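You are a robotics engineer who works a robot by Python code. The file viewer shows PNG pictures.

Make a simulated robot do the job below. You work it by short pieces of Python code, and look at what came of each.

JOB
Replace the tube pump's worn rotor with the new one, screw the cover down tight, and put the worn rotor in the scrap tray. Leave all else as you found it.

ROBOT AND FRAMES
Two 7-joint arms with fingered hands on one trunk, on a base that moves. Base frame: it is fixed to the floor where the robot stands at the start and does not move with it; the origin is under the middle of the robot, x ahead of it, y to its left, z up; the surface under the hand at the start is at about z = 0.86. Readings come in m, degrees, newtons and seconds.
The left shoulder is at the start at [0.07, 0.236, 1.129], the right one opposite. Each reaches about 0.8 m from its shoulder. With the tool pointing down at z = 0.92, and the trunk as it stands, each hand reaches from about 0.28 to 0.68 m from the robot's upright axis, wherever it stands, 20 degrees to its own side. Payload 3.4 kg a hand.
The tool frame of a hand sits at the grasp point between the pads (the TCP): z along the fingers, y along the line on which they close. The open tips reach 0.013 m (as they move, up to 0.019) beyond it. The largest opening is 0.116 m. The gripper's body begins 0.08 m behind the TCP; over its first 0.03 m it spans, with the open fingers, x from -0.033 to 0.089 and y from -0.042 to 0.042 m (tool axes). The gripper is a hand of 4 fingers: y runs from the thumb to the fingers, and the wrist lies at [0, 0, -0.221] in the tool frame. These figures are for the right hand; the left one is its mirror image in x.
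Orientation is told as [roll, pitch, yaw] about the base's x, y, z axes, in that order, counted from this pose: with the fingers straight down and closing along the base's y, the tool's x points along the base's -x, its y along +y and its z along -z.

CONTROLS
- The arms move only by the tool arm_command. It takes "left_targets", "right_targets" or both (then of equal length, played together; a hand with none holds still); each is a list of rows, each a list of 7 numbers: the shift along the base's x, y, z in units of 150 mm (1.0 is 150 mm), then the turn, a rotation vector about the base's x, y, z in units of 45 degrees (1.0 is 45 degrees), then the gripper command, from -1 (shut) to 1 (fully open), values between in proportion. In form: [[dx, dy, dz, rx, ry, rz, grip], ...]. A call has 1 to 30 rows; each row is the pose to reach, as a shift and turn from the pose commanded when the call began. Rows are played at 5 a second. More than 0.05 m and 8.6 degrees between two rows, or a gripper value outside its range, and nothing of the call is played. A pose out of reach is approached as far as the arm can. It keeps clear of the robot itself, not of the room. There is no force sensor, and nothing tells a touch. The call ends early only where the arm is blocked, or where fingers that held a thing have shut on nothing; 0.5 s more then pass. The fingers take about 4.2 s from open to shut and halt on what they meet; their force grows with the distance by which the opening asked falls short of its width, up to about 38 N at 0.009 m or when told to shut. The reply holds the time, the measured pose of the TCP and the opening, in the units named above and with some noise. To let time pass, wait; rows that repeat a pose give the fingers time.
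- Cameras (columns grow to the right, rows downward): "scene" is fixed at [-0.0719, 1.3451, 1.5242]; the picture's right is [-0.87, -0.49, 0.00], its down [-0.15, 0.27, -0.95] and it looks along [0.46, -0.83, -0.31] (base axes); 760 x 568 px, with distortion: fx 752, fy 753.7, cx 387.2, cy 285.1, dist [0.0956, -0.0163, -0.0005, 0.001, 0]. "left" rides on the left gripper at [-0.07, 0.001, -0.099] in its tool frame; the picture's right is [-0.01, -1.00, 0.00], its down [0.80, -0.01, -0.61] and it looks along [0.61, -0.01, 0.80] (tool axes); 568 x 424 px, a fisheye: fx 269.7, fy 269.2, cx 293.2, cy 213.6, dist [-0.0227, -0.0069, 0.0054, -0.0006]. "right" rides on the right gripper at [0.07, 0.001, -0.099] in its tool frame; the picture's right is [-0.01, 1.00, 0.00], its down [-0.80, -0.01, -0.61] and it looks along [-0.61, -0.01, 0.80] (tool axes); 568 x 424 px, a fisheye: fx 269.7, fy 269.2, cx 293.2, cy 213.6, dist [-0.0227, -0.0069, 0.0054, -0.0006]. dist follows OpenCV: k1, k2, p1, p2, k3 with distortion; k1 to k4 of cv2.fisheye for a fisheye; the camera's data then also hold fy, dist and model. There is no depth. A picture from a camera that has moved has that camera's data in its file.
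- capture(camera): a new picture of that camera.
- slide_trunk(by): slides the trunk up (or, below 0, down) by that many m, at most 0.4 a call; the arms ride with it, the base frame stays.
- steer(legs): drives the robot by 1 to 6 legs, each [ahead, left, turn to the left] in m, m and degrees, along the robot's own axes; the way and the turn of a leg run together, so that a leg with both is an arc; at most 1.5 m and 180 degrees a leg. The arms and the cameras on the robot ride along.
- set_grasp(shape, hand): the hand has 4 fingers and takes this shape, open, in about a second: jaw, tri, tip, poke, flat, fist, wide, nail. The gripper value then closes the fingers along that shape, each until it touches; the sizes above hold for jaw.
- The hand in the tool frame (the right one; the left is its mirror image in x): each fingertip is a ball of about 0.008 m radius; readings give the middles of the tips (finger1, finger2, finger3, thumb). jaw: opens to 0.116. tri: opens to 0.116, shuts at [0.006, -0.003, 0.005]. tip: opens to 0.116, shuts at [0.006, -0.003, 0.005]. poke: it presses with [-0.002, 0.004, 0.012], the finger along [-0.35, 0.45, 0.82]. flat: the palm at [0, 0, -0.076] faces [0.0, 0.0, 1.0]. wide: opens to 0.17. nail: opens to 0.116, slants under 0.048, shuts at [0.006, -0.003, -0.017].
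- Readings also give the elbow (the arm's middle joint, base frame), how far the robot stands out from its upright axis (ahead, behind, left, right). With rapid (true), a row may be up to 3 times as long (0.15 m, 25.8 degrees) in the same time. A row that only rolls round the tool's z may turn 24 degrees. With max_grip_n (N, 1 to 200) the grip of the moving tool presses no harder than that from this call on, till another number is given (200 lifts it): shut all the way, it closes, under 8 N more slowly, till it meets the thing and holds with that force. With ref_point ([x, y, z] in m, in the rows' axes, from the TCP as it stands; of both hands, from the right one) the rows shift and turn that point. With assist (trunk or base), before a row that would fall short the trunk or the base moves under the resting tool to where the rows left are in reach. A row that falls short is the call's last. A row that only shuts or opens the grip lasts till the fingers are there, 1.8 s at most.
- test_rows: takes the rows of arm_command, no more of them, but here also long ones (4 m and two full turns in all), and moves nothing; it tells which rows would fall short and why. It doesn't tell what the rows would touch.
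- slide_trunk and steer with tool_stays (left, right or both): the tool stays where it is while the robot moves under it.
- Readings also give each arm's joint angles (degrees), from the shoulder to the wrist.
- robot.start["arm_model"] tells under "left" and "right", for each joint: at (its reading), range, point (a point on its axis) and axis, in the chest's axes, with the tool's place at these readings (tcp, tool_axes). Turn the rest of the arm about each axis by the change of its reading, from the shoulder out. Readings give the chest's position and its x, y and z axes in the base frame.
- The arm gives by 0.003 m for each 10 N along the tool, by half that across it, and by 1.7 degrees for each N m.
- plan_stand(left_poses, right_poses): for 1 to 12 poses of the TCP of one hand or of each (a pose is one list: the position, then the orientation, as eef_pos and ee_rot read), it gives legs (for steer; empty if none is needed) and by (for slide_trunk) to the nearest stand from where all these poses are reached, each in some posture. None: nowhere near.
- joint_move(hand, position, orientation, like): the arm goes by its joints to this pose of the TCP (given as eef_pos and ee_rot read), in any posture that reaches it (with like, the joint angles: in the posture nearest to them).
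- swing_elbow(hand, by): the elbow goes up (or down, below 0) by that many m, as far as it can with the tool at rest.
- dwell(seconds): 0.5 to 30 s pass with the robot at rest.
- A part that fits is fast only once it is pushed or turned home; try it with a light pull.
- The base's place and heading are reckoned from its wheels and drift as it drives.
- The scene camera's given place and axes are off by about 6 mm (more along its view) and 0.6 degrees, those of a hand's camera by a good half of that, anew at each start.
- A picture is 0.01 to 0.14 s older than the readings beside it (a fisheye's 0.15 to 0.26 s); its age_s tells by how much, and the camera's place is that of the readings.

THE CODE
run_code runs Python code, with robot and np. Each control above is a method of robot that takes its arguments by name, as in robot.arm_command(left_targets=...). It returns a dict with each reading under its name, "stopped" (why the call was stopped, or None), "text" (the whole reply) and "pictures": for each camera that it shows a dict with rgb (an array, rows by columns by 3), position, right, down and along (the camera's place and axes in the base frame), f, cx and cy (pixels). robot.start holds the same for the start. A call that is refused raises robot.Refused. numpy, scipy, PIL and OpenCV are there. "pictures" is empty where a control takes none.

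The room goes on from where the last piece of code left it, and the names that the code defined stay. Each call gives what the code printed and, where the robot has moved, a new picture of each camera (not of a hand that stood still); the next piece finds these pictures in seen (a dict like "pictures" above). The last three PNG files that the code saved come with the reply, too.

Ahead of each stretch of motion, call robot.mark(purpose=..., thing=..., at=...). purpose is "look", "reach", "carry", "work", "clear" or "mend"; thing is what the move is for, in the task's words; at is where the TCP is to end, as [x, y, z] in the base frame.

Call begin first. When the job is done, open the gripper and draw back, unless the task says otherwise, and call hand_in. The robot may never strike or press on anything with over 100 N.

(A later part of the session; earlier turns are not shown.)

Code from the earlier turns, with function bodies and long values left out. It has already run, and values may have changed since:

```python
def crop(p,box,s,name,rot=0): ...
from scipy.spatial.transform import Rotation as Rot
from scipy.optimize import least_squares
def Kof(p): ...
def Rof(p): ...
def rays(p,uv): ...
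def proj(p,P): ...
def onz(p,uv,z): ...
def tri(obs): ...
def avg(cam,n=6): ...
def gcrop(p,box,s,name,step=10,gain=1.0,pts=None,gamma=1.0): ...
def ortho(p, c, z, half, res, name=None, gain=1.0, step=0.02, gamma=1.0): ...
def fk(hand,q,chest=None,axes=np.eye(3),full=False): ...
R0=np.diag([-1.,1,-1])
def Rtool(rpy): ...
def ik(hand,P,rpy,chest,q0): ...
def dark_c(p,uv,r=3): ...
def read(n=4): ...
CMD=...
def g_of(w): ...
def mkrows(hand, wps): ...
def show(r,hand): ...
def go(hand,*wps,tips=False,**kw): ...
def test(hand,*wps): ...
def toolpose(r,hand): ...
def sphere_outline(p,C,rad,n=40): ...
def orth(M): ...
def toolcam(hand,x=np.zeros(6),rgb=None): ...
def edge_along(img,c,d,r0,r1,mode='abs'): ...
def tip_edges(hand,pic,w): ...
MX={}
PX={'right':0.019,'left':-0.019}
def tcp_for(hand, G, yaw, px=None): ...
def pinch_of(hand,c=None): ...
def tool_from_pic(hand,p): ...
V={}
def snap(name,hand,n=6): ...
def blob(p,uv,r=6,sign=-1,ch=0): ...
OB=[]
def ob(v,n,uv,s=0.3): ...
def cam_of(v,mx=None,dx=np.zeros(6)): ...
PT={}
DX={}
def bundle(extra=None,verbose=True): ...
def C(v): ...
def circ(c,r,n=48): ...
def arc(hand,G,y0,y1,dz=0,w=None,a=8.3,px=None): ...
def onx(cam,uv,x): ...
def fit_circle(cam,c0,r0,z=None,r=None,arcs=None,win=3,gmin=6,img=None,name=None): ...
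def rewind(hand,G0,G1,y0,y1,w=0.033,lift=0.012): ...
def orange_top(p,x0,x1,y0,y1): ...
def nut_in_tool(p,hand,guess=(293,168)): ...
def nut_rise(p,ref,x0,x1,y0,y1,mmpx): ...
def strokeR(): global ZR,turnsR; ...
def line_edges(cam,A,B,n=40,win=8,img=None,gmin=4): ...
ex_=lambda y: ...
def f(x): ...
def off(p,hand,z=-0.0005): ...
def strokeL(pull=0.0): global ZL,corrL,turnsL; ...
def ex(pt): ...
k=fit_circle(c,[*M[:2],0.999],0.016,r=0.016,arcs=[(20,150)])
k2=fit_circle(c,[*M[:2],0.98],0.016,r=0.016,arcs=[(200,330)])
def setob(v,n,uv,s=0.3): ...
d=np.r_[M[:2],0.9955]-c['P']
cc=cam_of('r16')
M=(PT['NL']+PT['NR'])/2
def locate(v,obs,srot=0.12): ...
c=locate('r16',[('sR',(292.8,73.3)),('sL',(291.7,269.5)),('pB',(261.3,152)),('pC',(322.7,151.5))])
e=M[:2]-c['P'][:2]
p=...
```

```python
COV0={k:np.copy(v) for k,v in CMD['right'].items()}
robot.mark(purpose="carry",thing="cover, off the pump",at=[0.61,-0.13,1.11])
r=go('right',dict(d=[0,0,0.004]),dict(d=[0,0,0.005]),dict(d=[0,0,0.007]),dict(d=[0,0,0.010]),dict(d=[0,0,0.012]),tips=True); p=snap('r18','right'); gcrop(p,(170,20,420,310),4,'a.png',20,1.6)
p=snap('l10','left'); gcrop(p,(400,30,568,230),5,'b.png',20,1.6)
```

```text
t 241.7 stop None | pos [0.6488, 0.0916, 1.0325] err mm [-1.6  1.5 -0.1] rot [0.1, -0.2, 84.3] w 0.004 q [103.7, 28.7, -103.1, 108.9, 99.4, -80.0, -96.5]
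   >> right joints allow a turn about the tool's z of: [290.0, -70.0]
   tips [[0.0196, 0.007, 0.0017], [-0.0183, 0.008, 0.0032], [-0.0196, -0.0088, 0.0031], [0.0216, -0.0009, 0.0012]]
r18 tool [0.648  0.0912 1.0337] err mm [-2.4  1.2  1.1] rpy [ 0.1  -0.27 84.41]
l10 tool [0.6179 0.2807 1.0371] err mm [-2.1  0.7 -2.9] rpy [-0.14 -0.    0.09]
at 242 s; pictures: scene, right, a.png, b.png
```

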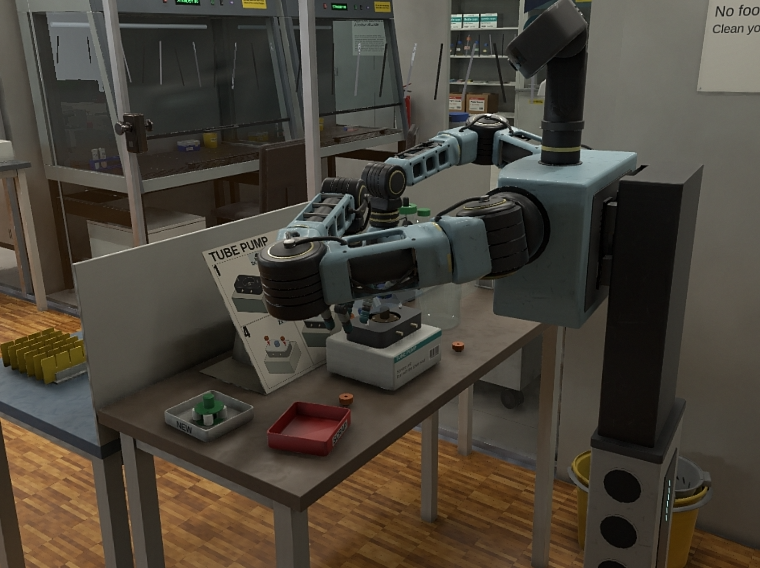

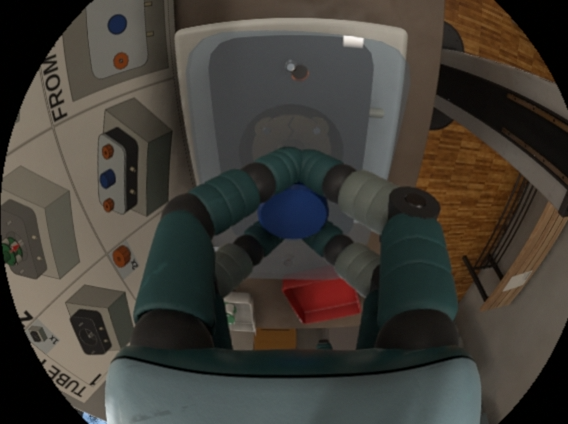

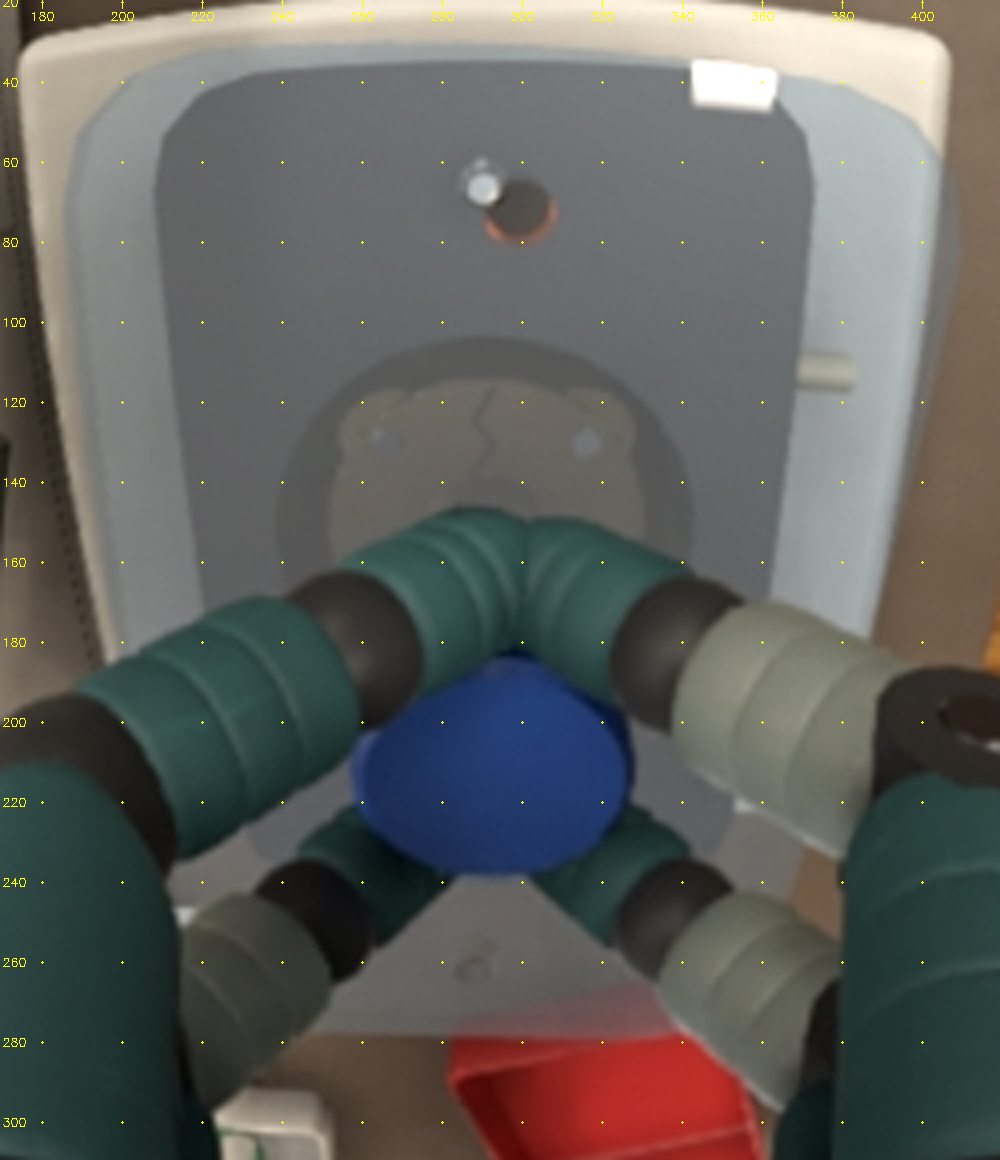

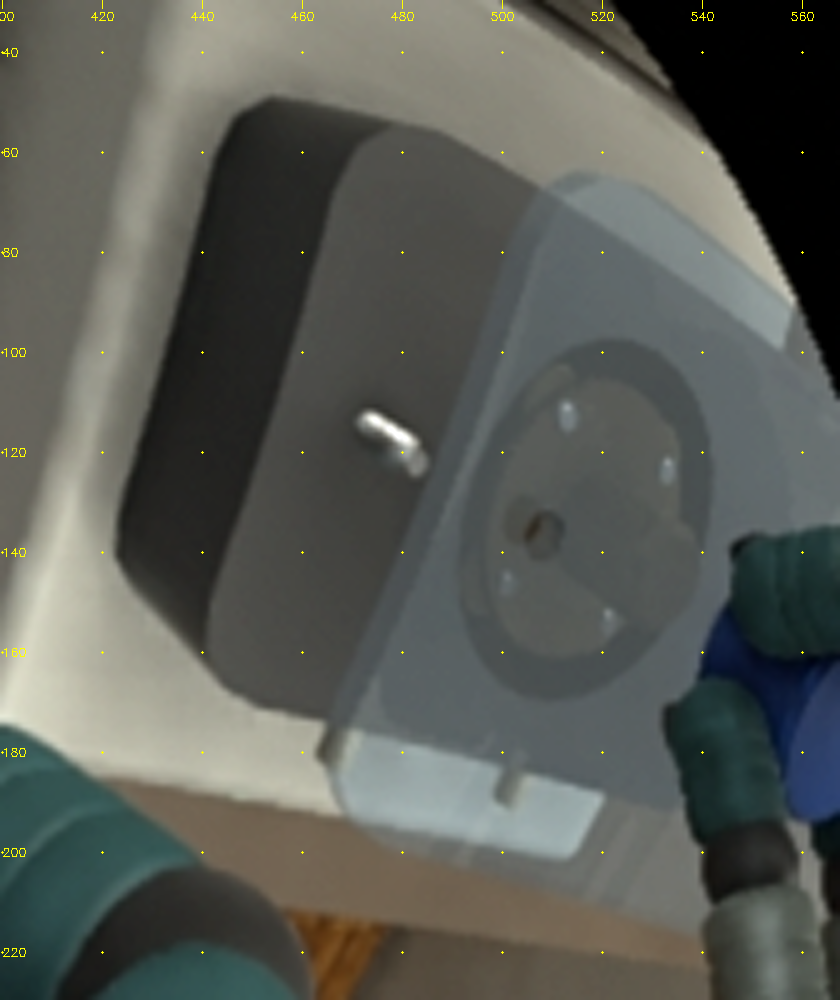

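```python
robot.mark(purpose="carry",thing="cover, held aside",at=[0.62,-0.14,1.085])
wp=[dict(p=[0.645,0.06,1.06],v=0.02),dict(p=[0.635,-0.01,1.085],v=0.025),dict(p=[0.62,-0.14,1.085],v=0.025)]
test('right',*wp)
r=go('right',*wp,tips=True); p=snap('r19','right'); gcrop(p,(170,20,420,350),3,'a.png',20,1.6)
p=snap('l11','left'); gcrop(p,(460,85,568,180),10,'b.png',10,2.0)
sc4=avg('scene',8); gcrop(sc4,(340,285,430,355),10,'c.png',gain=1.6)
```

```text
12 every row is in reach
right fingertips at the last pose, as now bent (base frame): [[0.609, -0.158, 1.084], [0.612, -0.12, 1.083], [0.629, -0.121, 1.083], [0.616, -0.16, 1.085]]
t 245.5 stop None | pos [0.617, -0.14, 1.0859] err mm [-3.   0.   0.9] rot [0.1, -0.2, 84.3] w 0.005 q [110.8, 76.2, -100.4, 125.1, 99.8, -95.1, -125.6]
   >> right joints allow a turn about the tool's z of: [290.0, -40.0]
   tips [[0.0196, 0.007, 0.0017], [-0.0196, 0.0067, 0.003], [-0.0196, -0.0088, 0.0031], [0.0205, 0.0004, 0.0]]
r19 tool [ 0.6182 -0.1402  1.0878] err mm [-1.8 -0.2  2.8] rpy [ 0.23 -0.31 84.39]
l11 tool [0.6179 0.2797 1.0373] err mm [-2.1 -0.3 -2.7] rpy [-0.06  0.01  0.06]
at 246 s; pictures: scene, right, a.png, b.png, c.png
```

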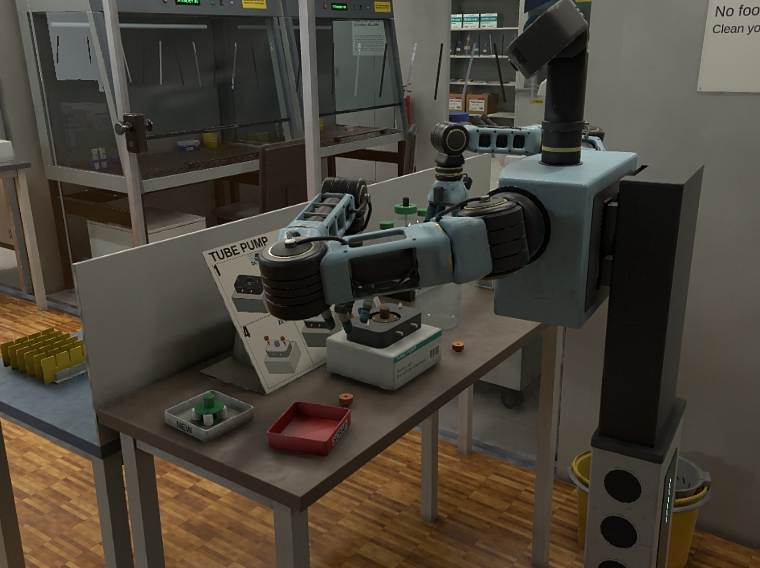

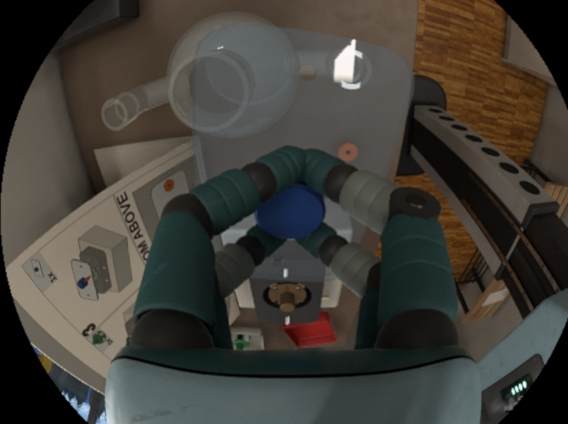

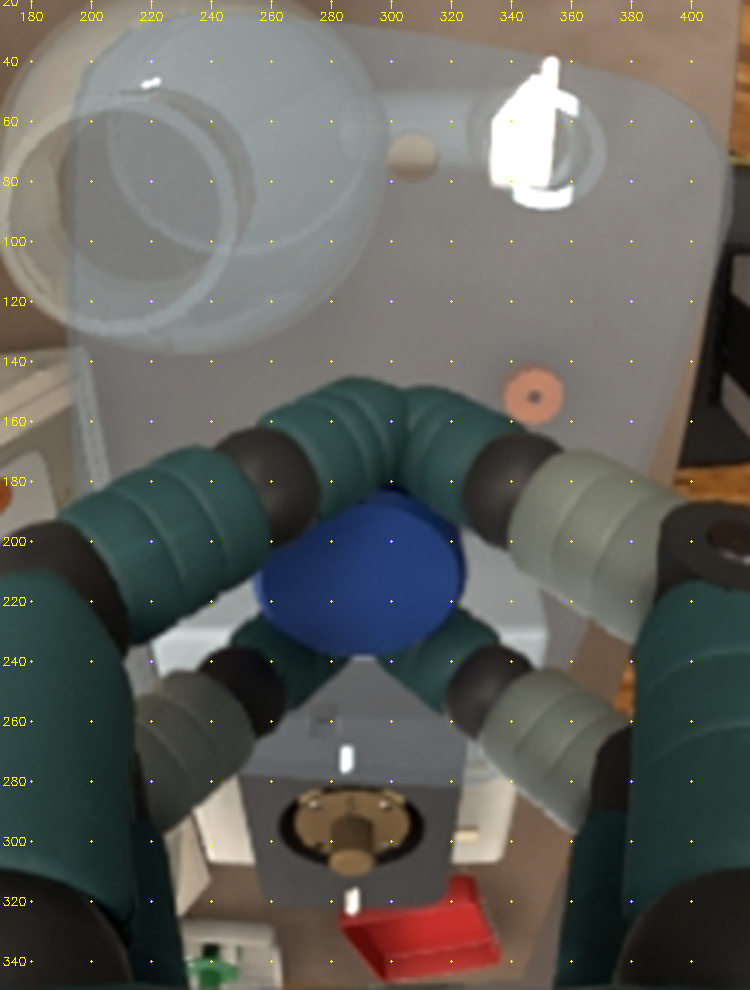

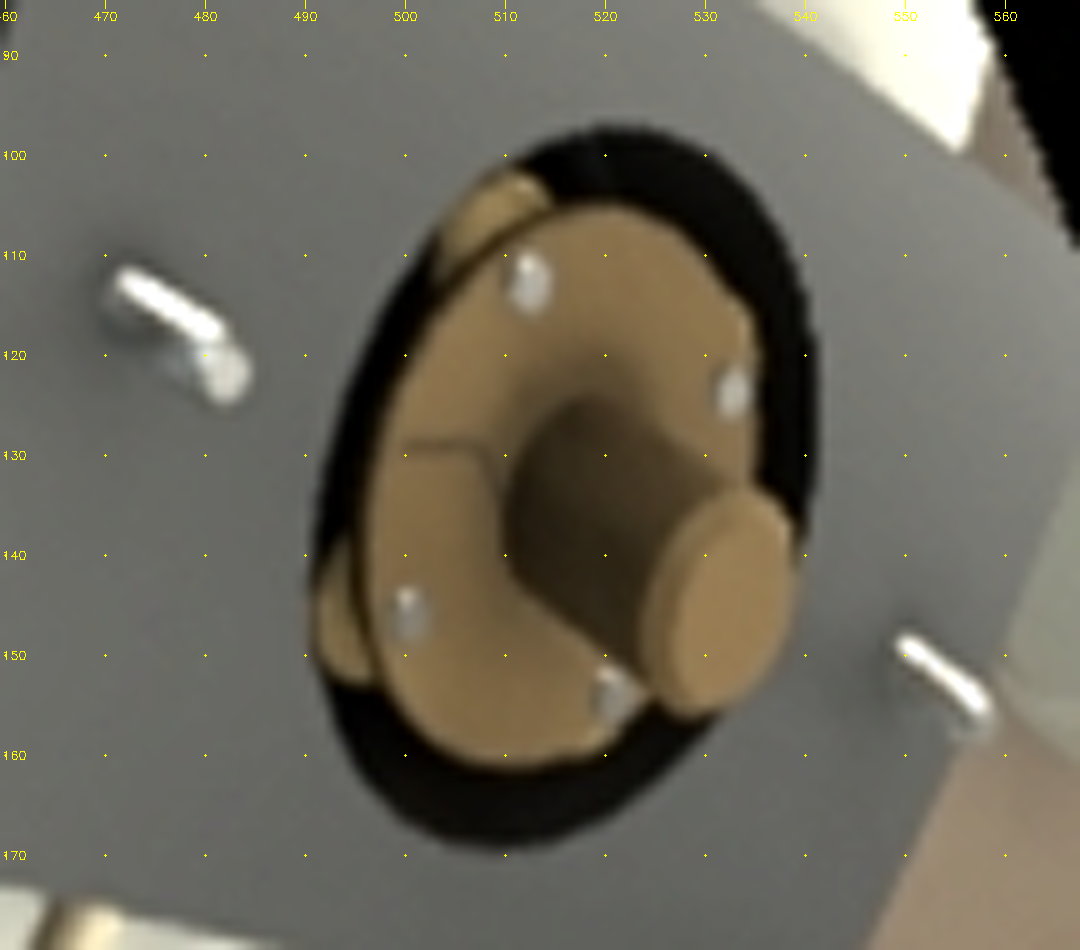

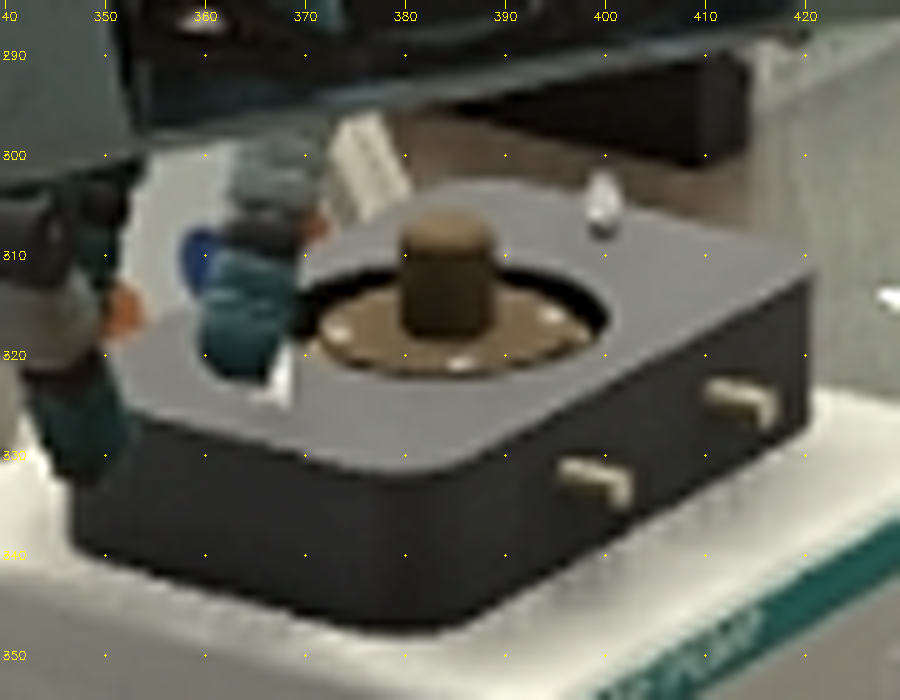

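```python
ob('r19','sR',(285,274.5),.8);ob('r19','sL',(287,322),.8)
robot.mark(purpose="reach",thing="worn rotor",at=list(map(float,tcp_for('left',[*M[:2],0.986],0))))
r=go('left',dict(p=tcp_for('left',[M[0],M[1]+0.02,1.026],0),w=0.032,v=0.035),dict(p=tcp_for('left',[M[0],M[1],1.02],0))); p=snap('l12','left'); print(r['right_fingertips'],r['right_gripper_width'])
gcrop(p,(170,60,420,260),5,'b.png',10,1.6)
p=snap('r20','right'); gcrop(p,(170,20,420,350),3,'a.png',20,1.6)
```

```text
t 247.3 stop None | pos [0.6286, 0.0913, 1.0238] err mm [-1.4 -1.6 -1.2] rot [0.0, 0.1, 0.1] w 0.0321 q [80.7, 7.8, -81.3, 95.6, -98.7, 98.1, -3.4]
   >> left joints allow a turn about the tool's z of: [170.0, -180.0]
l12 tool [0.6277 0.0905 1.0259] err mm [-2.3 -2.4  0.9] rpy [0.05 0.18 0.15]
[[0.019, 0.0093, 0.0027], [-0.0192, 0.0085, 0.0031], [-0.0196, -0.0088, 0.0031], [0.0205, -0.0015, -0.0005]] 0.005
r20 tool [ 0.6181 -0.1403  1.0878] err mm [-1.9 -0.3  2.8] rpy [ 0.22 -0.31 84.41]
at 247 s; pictures: scene, left, b.png, a.png
```

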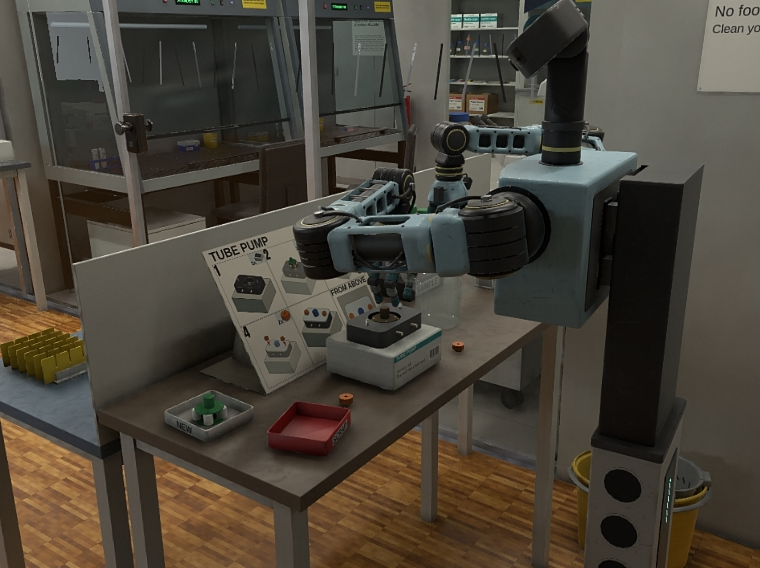

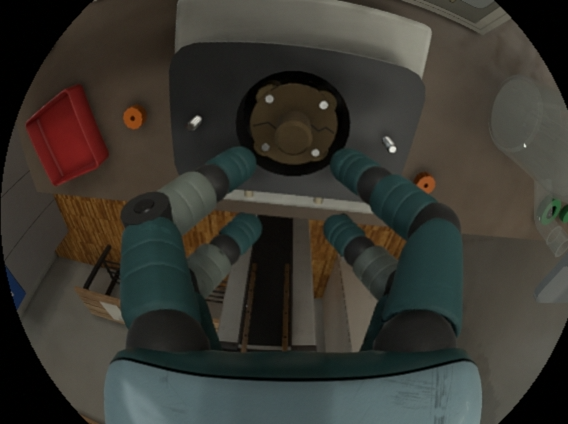

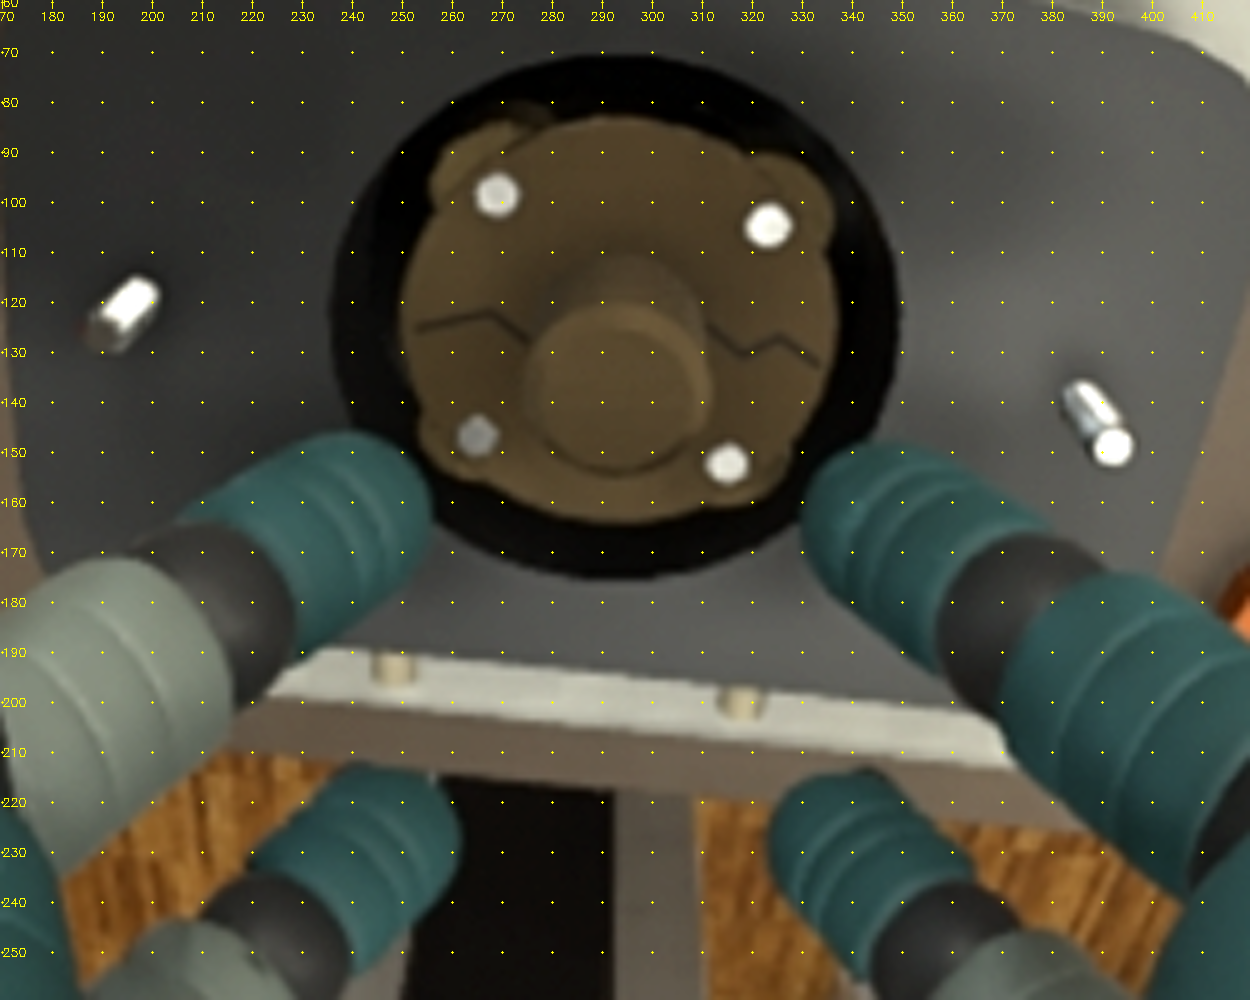

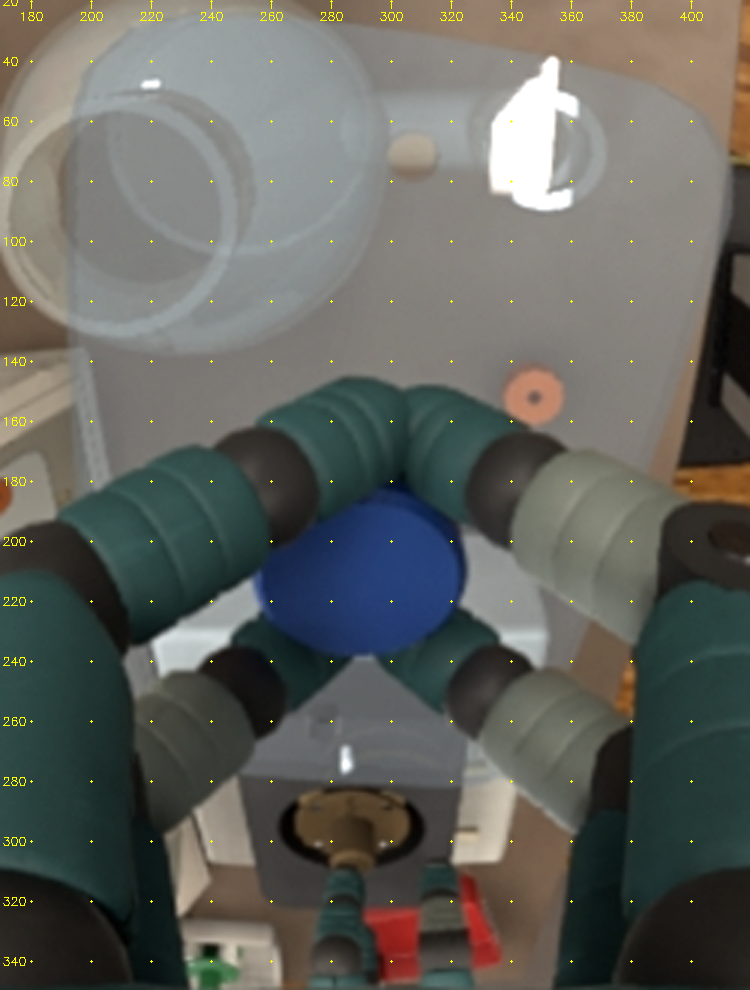

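```python
p=V['l12']
for n,u in (('pA',(269,98.5)),('pB',(323.3,104.5)),('pC',(315,152.3)),('pD',(265,146.7))): ob('l12',n,blob(p,u,7,1,2),.25)
ob('l12','sR',(392.3,148.9));ob('l12','sL',(190.7,126.3),.6)
bundle(ex); c=C('l12'); M=(PT['NL']+PT['NR'])/2; MP=np.mean([PT[n] for n in('pA','pB','pC','pD')],0); print(M,MP)
print('cavity',fit_circle(c,[*M[:2],0.975],0.033,z=0.975,arcs=[(-100,100),(150,210)])[:3])
print('disc',fit_circle(c,[*M[:2],0.9715],0.026,z=0.9715,arcs=[(-25,12),(65,100),(155,192),(245,282)])[:3])
for z in (0.992,0.994,0.996): print('knob',fit_circle(c,[*M[:2],z],0.0098,z=z,arcs=[(-90,270)],gmin=1.5,win=2)[:3])
pin=c['P']+c['T']@np.array([-0.019,0,0.005]); d=np.r_[M[:2],0.9865]-pin; print(d,pinch_of('left')+d)
```

```text
cost 186.18536029173762 pix 2.491446269427513
right [ 1.63 -0.97 -1.16] [-0.28 -0.1  -0.21] sd [0.37 0.34 0.42]
left [-0.86 -0.35 -1.  ] [-0.14 -0.17 -0.22] sd [0.43 0.4  0.37]
l1 [-0.65 -0.46  0.67] [-0.14  0.1  -0.08]
l12 [ 1.65  1.58 -0.23] [ 0.07 -0.05  0.03]
l3 [-0.6  -0.6   0.12] [-0.04  0.04 -0.02]
l4 [1.3  0.28 1.24] [-0.12 -0.02  0.3 ]
l5 [ 1.44 -0.59  1.83] [-0.04  0.03  0.01]
l6 [-0.7   0.21 -0.79] [-0.01 -0.   -0.16]
l9 [ 0.37  0.77 -0.9 ] [0.1  0.01 0.02]
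r1 [-0.26 -0.16 -0.27] [-0.04  0.04  0.01]
r15 [-1.24 -1.19 -0.28] [-0.04  0.05 -0.  ]
r19 [-0.59  0.63  0.76] [0.12 0.02 0.07]
r2 [-0.14  0.02  0.04] [0.01 0.02 0.03]
r3 [ 0.8  -0.8  -0.47] [-0.06 -0.03 -0.04]
r4 [ 0.02  0.31 -0.39] [ 0.07 -0.    0.25]
r5 [-0.11  0.81  0.21] [-0.02  0.   -0.04]
r6 [-0.3  -0.7  -0.92] [-0.05  0.02  0.02]
r7 [-1.35  0.44 -0.13] [ 0.01 -0.02 -0.06]
r8 [ 0.35 -0.53 -0.5 ] [ 0.    0.03 -0.15]
NL [0.6548 0.1503 0.9954] [0.2 0.3 0.5]
NR [0.643  0.0349 0.9954] [0.2 0.2 0.5]
pA [0.6659 0.1066 0.9723] [0.2 0.2 0.5]
pB [0.6629 0.0756 0.9724] [0.2 0.2 0.5]
pC [0.6318 0.0787 0.9723] [0.2 0.2 0.5]
pD [0.635  0.1098 0.9724] [0.2 0.2 0.5]
sL [0.6549 0.1503 0.9867] [0.3 0.3 0.5]
sR [0.6429 0.0349 0.9867] [0.2 0.3 0.5]
[0.6489 0.0926 0.9954] [0.6489 0.0927 0.9723]
cavity (array([0.6496, 0.093 , 0.975 ]), np.float64(0.033504615797688146), 0.06)
disc (array([0.649 , 0.0926, 0.9715]), np.float64(0.0261322400769067), 0.08)
knob (array([0.6486, 0.0927, 0.992 ]), np.float64(0.010020723605402758), 0.06)
knob (array([0.6494, 0.0927, 0.994 ]), np.float64(0.009871263193378289), 0.06)
knob (array([0.6501, 0.0927, 0.996 ]), np.float64(0.009715685346424738), 0.08)
[ 0.0005  0.0004 -0.0341] [0.6495 0.0933 0.9859]
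at 247 s; pictures: none, as the robot has not moved
```

```python
r=go('left',dict(d=[0.0003,0.0003,-0.021]),dict(d=[0,0,-0.015])); p=snap('l13','left'); cc=cam_of('l13')
o=[(n,blob(p,proj(cc,PT[n])[0],9,1,2)) for n in('pA','pB')]; print(o)
c=locate('l13',o); e=c['T'].T@(np.r_[M[:2],0.985]-c['P'])-[-0.019,0,0.005]; print(e*1000)
gcrop(p,(170,60,420,260),4,'b.png',10,1.6)
if np.abs(e[:2]).max()<0.0012:
    r=go('left',dict(w=0.006,n=2),tips=True); p=snap('l14','left'); gcrop(p,(170,60,420,260),4,'a.png',10,1.6)
```

```text
t 248.2 stop None | pos [0.6288, 0.0904, 0.9875] err mm [-1.5 -2.8 -1.5] rot [-0.1, 0.0, 0.0] w 0.0321 q [77.7, 8.2, -84.6, 95.0, -102.0, 94.4, -4.2]
   >> left joints allow a turn about the tool's z of: [160.0, -180.0]
l13 tool [0.6295 0.0916 0.9896] err mm [-0.8 -1.5  0.6] rpy [-0.03  0.01  0.02]
[('pA', array([260.5031, 114.5662])), ('pB', array([326.694 , 121.6798]))]
l13 true tool [0.6297 0.0909 0.9926] -cmd mm [-0.6 -2.3  3.6] rpy [-0.03 -0.01  0.03] res [-0.5  0.1  0.5 -0. ]
[-0.1921  1.7027  2.6511]
at 248 s; pictures: scene, left, b.png
```

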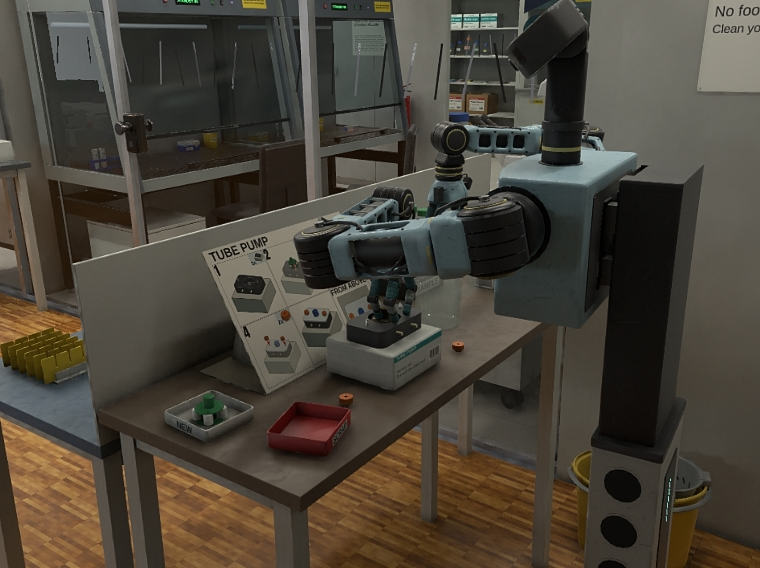

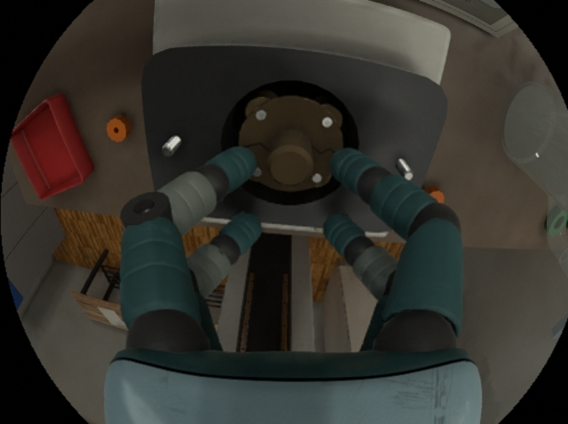

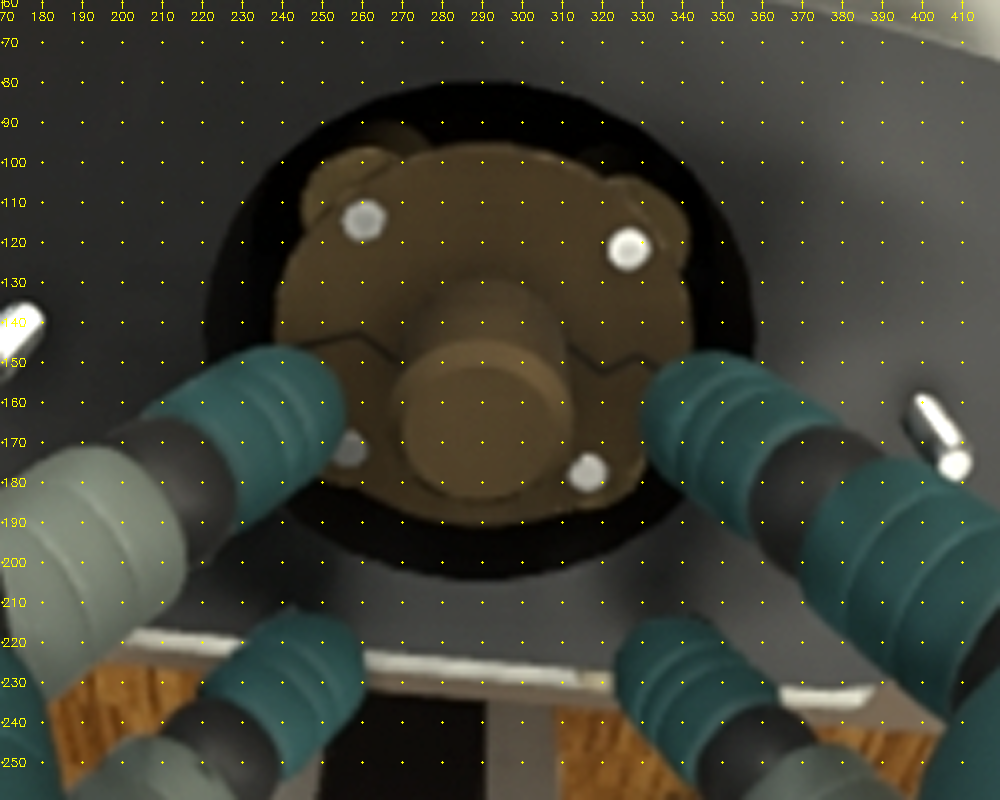

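```python
c=locate('l13',o+[('pC',blob(p,(316.3,177.4),8,1,2)),('sR',(408.2,175.7))]); e=c['T'].T@(np.r_[M[:2],0.985]-c['P'])-[-0.019,0,0.005]; print(e*1000)
r=go('left',dict(d=[0,0.0018,-0.0012],w=0.026),dict(w=0.006,n=2),tips=True); p=snap('l14','left'); gcrop(p,(170,60,420,260),4,'a.png',10,1.6)
cc=cam_of('l14'); o=[(n,blob(p,proj(cc,PT[n])[0],9,1,2)) for n in('pA','pB')]; print(o); c=locate('l14',o)
```

```text
l13 true tool [0.6301 0.0909 0.9944] -cmd mm [-0.1 -2.3  5.4] rpy [-0.07 -0.01  0.01] res [-0.1 -0.  -0.1 -0.3  0.   0.2  0.3  0.3]
[0.2576 1.7472 4.4339]
t 249.3 stop None | pos [0.6289, 0.0936, 0.9859] err mm [-1.4 -1.4 -1.9] rot [-0.1, 0.0, 0.1] w 0.0226 q [77.5, 8.6, -84.9, 95.2, -102.2, 94.1, -4.2]
   >> left joints allow a turn about the tool's z of: [160.0, -180.0]
   tips [[-0.0192, 0.014, 0.0022], [0.0188, 0.0043, -0.0006], [0.0192, -0.0056, -0.002], [-0.0194, -0.0148, 0.001]]
l14 tool [0.6304 0.0926 0.9847] err mm [ 0.2 -2.3 -3.1] rpy [-0.15  0.11  0.17]
[('pA', array([264.3863, 119.0239])), ('pB', array([334.4463, 130.1438]))]
l14 true tool [0.6305 0.0933 0.9854] -cmd mm [ 0.2 -1.7 -2.4] rpy [-0.08  0.1   0.39] res [-0.2  1.5  0.3 -1.5]
at 249 s; pictures: scene, left, a.png
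```

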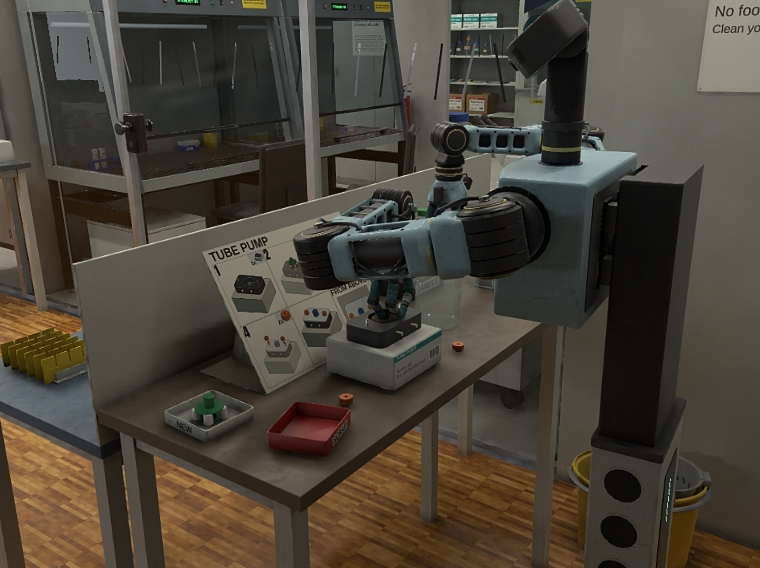

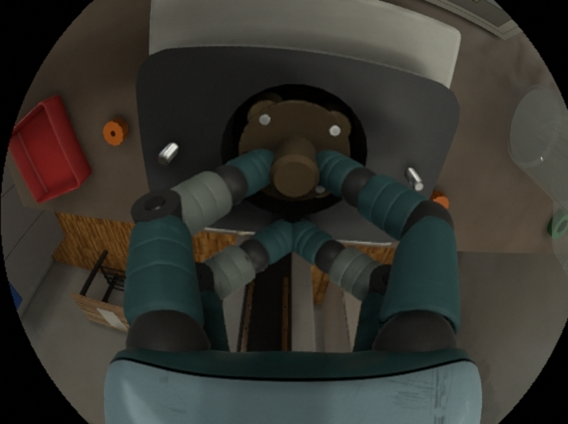

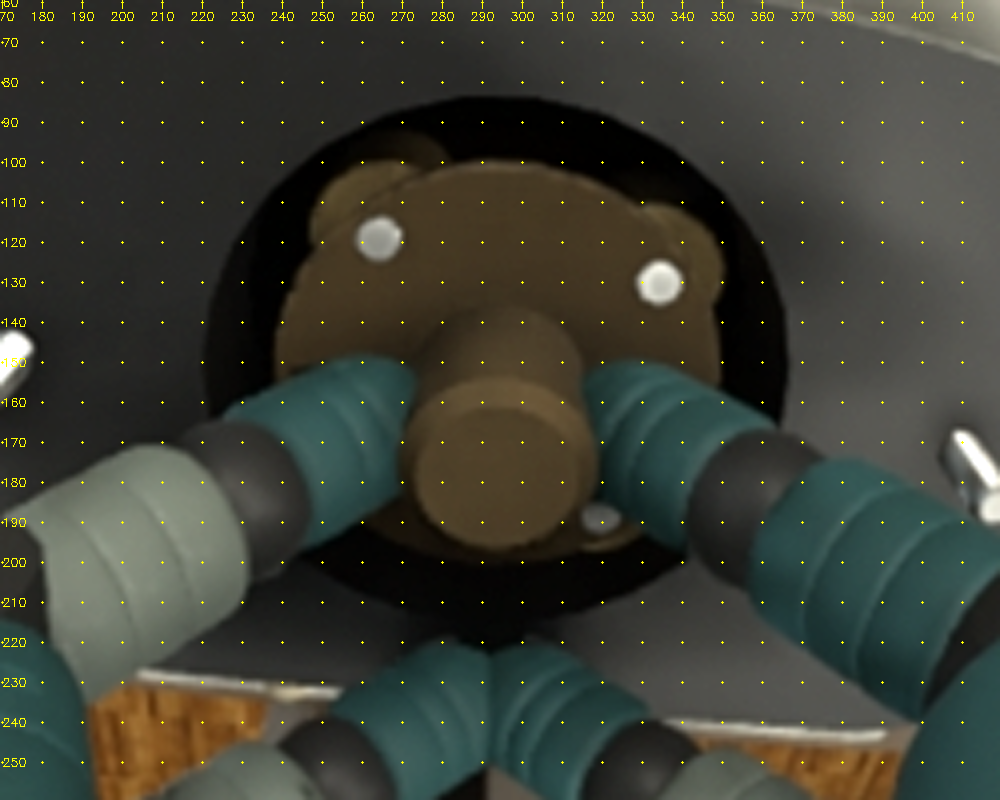

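```python
ROT0={k:np.copy(v) for k,v in CMD['left'].items()}
robot.mark(purpose="work",thing="pull the worn rotor off its shaft",at=list(map(float,CMD['left']['p']+[0,0,0.055])))
r=go('left',dict(d=[0,0,0.003]),dict(d=[0,0,0.004]),dict(d=[0,0,0.005]),tips=True); p=snap('l15','left'); gcrop(p,(170,60,420,260),4,'a.png',10,1.6)
print(p['age_s'])
if r['left_eef_pos'][2]>CMD['left']['p'][2]-0.004:
    r=go('left',dict(d=[0,0,0.018],n=3),dict(d=[0,0,0.024],n=2),dict(d=[0,0,0.002]),tips=True); p=snap('l16','left'); gcrop(p,(170,60,420,260),4,'a.png',10,1.6)
p=snap('r21','right'); gcrop(p,(240,250,340,350),8,'b.png',10,1.8)
sc4=avg('scene',8); gcrop(sc4,(340,265,430,355),8,'c.png',gain=1.6)
```

```text
t 251.1 stop None | pos [0.6303, 0.0957, 1.0007] err mm [0.  0.7 0.9] rot [-0.2, -0.2, 0.0] w 0.0228 q [78.7, 9.2, -83.6, 96.1, -100.9, 95.4, -4.1]
   >> left joints allow a turn about the tool's z of: [160.0, -180.0]
   tips [[-0.0193, 0.0131, 0.0018], [0.0188, 0.0043, -0.0006], [0.0192, -0.0056, -0.002], [-0.0194, -0.0148, 0.001]]
l15 tool [0.6301 0.0951 0.9989] err mm [-0.2  0.1 -0.9] rpy [-0.25  0.13  0.15]
0.252
t 252.9 stop None | pos [0.6286, 0.0954, 1.0455] err mm [-1.7  0.4  1.7] rot [-0.1, -0.2, 0.0] w 0.0228 q [82.6, 8.5, -79.7, 96.3, -96.5, 99.7, -3.2]
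   >> left joints allow a turn about the tool's z of: [160.0, -180.0]
   tips [[-0.0193, 0.0131, 0.0018], [0.0188, 0.0043, -0.0006], [0.0192, -0.0056, -0.002], [-0.0194, -0.0148, 0.001]]
l16 tool [0.6292 0.0948 1.0459] err mm [-1.  -0.2  2.1] rpy [-0.19  0.04  0.07]
r21 tool [ 0.6182 -0.1406  1.0877] err mm [-1.8 -0.6  2.7] rpy [ 0.24 -0.34 84.39]
at 253 s; pictures: scene, left, a.png, b.png, c.png
```

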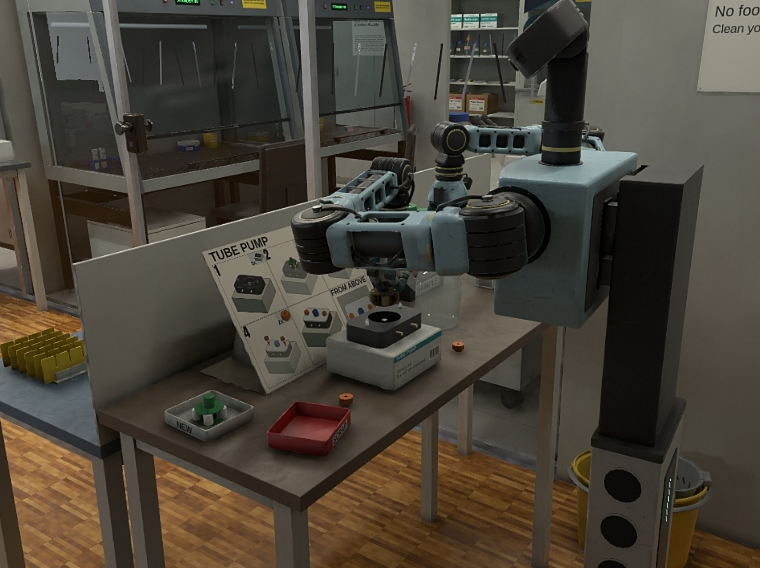

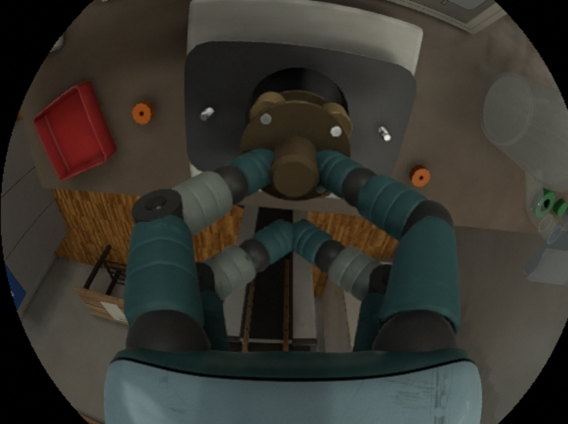

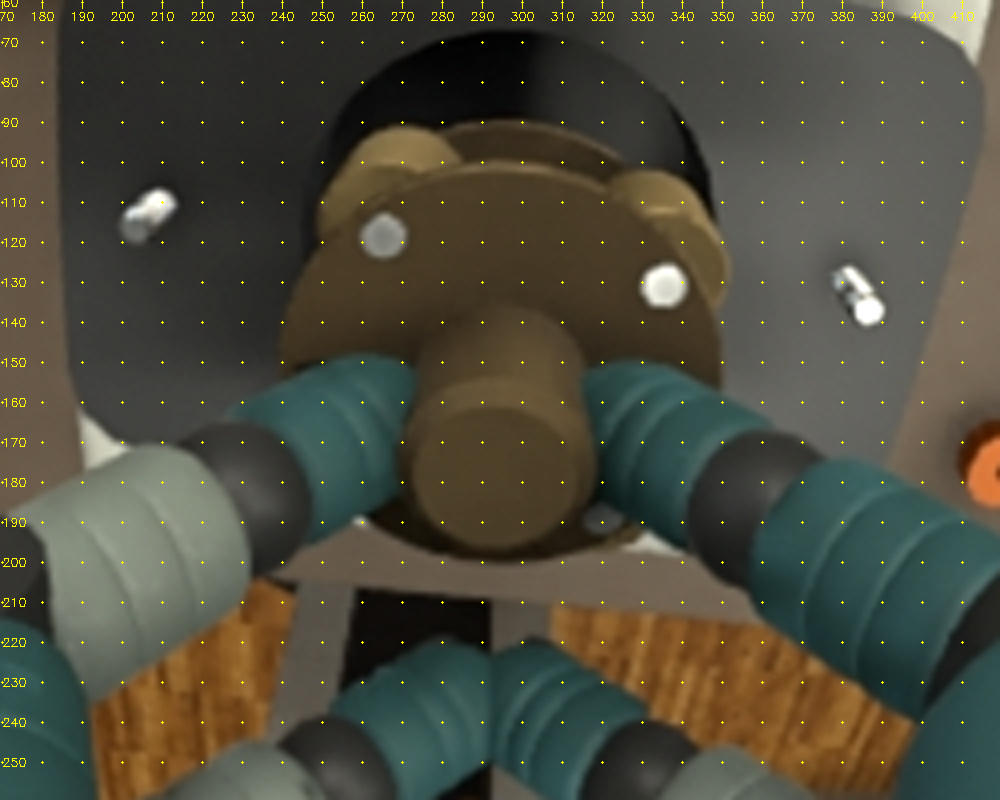

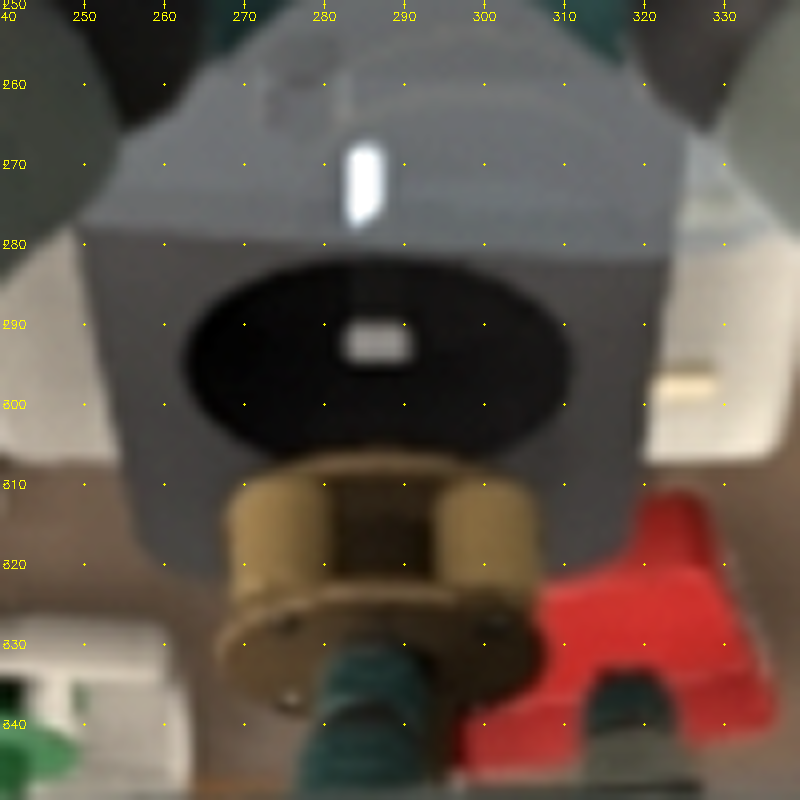

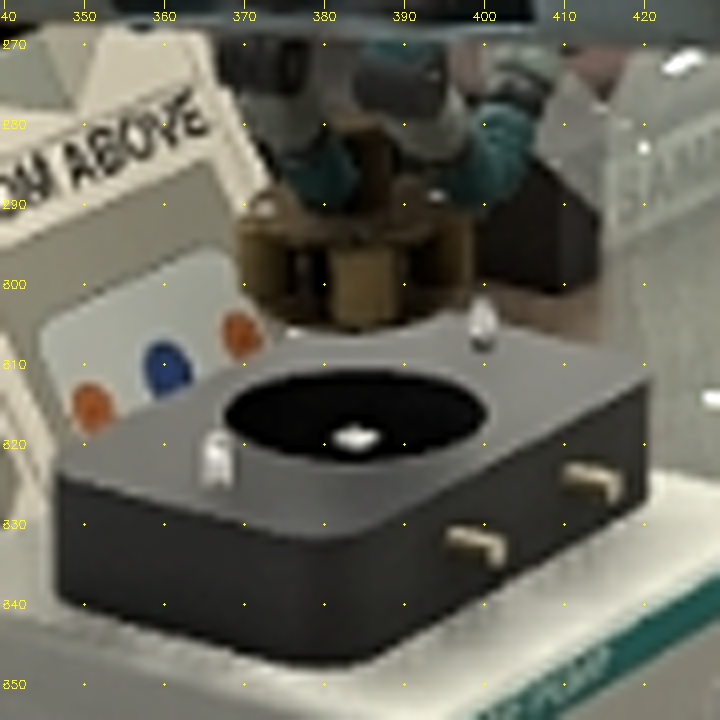

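```python
tc=toolcam('left',MX['left'],V['l16']['rgb'])
def rotor_in_tool(p,hand,uA,uB):
    tc=toolcam(hand,MX[hand],p['rgb']); a=blob(p,uA,9,1,2); b=blob(p,uB,9,1,2)
    from scipy.optimize import brentq
    z=brentq(lambda z:np.linalg.norm(np.subtract(*onz(tc,[a,b],z)))-0.0312,-0.02,0.2); A,B=onz(tc,[a,b],z); e=(B-A)/0.0312; n=np.array([-e[1],e[0],0])
    if n[0]*PX[hand]>0: n=-n
    return (A+B)/2+n*0.0156,np.degrees(np.arctan2(e[0],-e[1])),a,b
for v in('l14','l15','l16'): print(v,rotor_in_tool(V[v],'left',(265,118.5),(335,130.5)))
cen=rotor_in_tool(V['l16'],'left',(265,118.5),(335,130.5))[0]
print(onx(tc,[(296,99.6),(296,102),(296,89.3),(296,91.3),(296,161.3)],cen[0]-0.0262)[:4],onx(tc,[(296,154)],cen[0]-0.01))
SCR=np.array([0.628,0.394])
robot.mark(purpose="carry",thing="worn rotor, to the scrap tray",at=list(map(float,tcp_for('left',[*SCR,0.897],0))))
r=go('left',dict(d=[-0.004,0.025,0.004]),dict(d=[-0.006,0.035,0.0]),dict(d=[-0.001,0.005,0])); p=snap('l17','left'); gcrop(p,(270,60,470,220),5,'a.png',10,2.0)
```

```text
l14 (array([-0.0184, -0.0001,  0.0133]), np.float64(8.651101317900864), array([264.3863, 119.0239]), array([334.4463, 130.1438]))
l15 (array([-0.0183, -0.0003,  0.0133]), np.float64(9.422436033596016), array([265.3843, 118.8293]), array([335.216 , 130.8677]))
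l16 (array([-0.0185, -0.0003,  0.0129]), np.float64(9.65330831228839), array([265.502, 118.55 ]), array([335.5601, 130.9154]))
[[-0.0447 -0.0006  0.0147]
 [-0.0447 -0.0006  0.0101]
 [-0.0447 -0.0008  0.0399]
 [-0.0447 -0.0008  0.0342]] [[-0.0285 -0.0007 -0.0073]]
t 254.0 stop None | pos [0.6182, 0.1609, 1.0482] err mm [-1.1  0.9  0.4] rot [-0.3, -0.3, 0.0] w 0.0228 q [81.5, 22.0, -77.9, 109.9, -94.7, 100.6, -3.3]
   >> left joints allow a turn about the tool's z of: [160.0, -170.0]
l17 tool [0.6191 0.1599 1.0492] err mm [-0.2 -0.1  1.4] rpy [-0.21 -0.11  0.1 ]
at 254 s; pictures: scene, left, a.png
```

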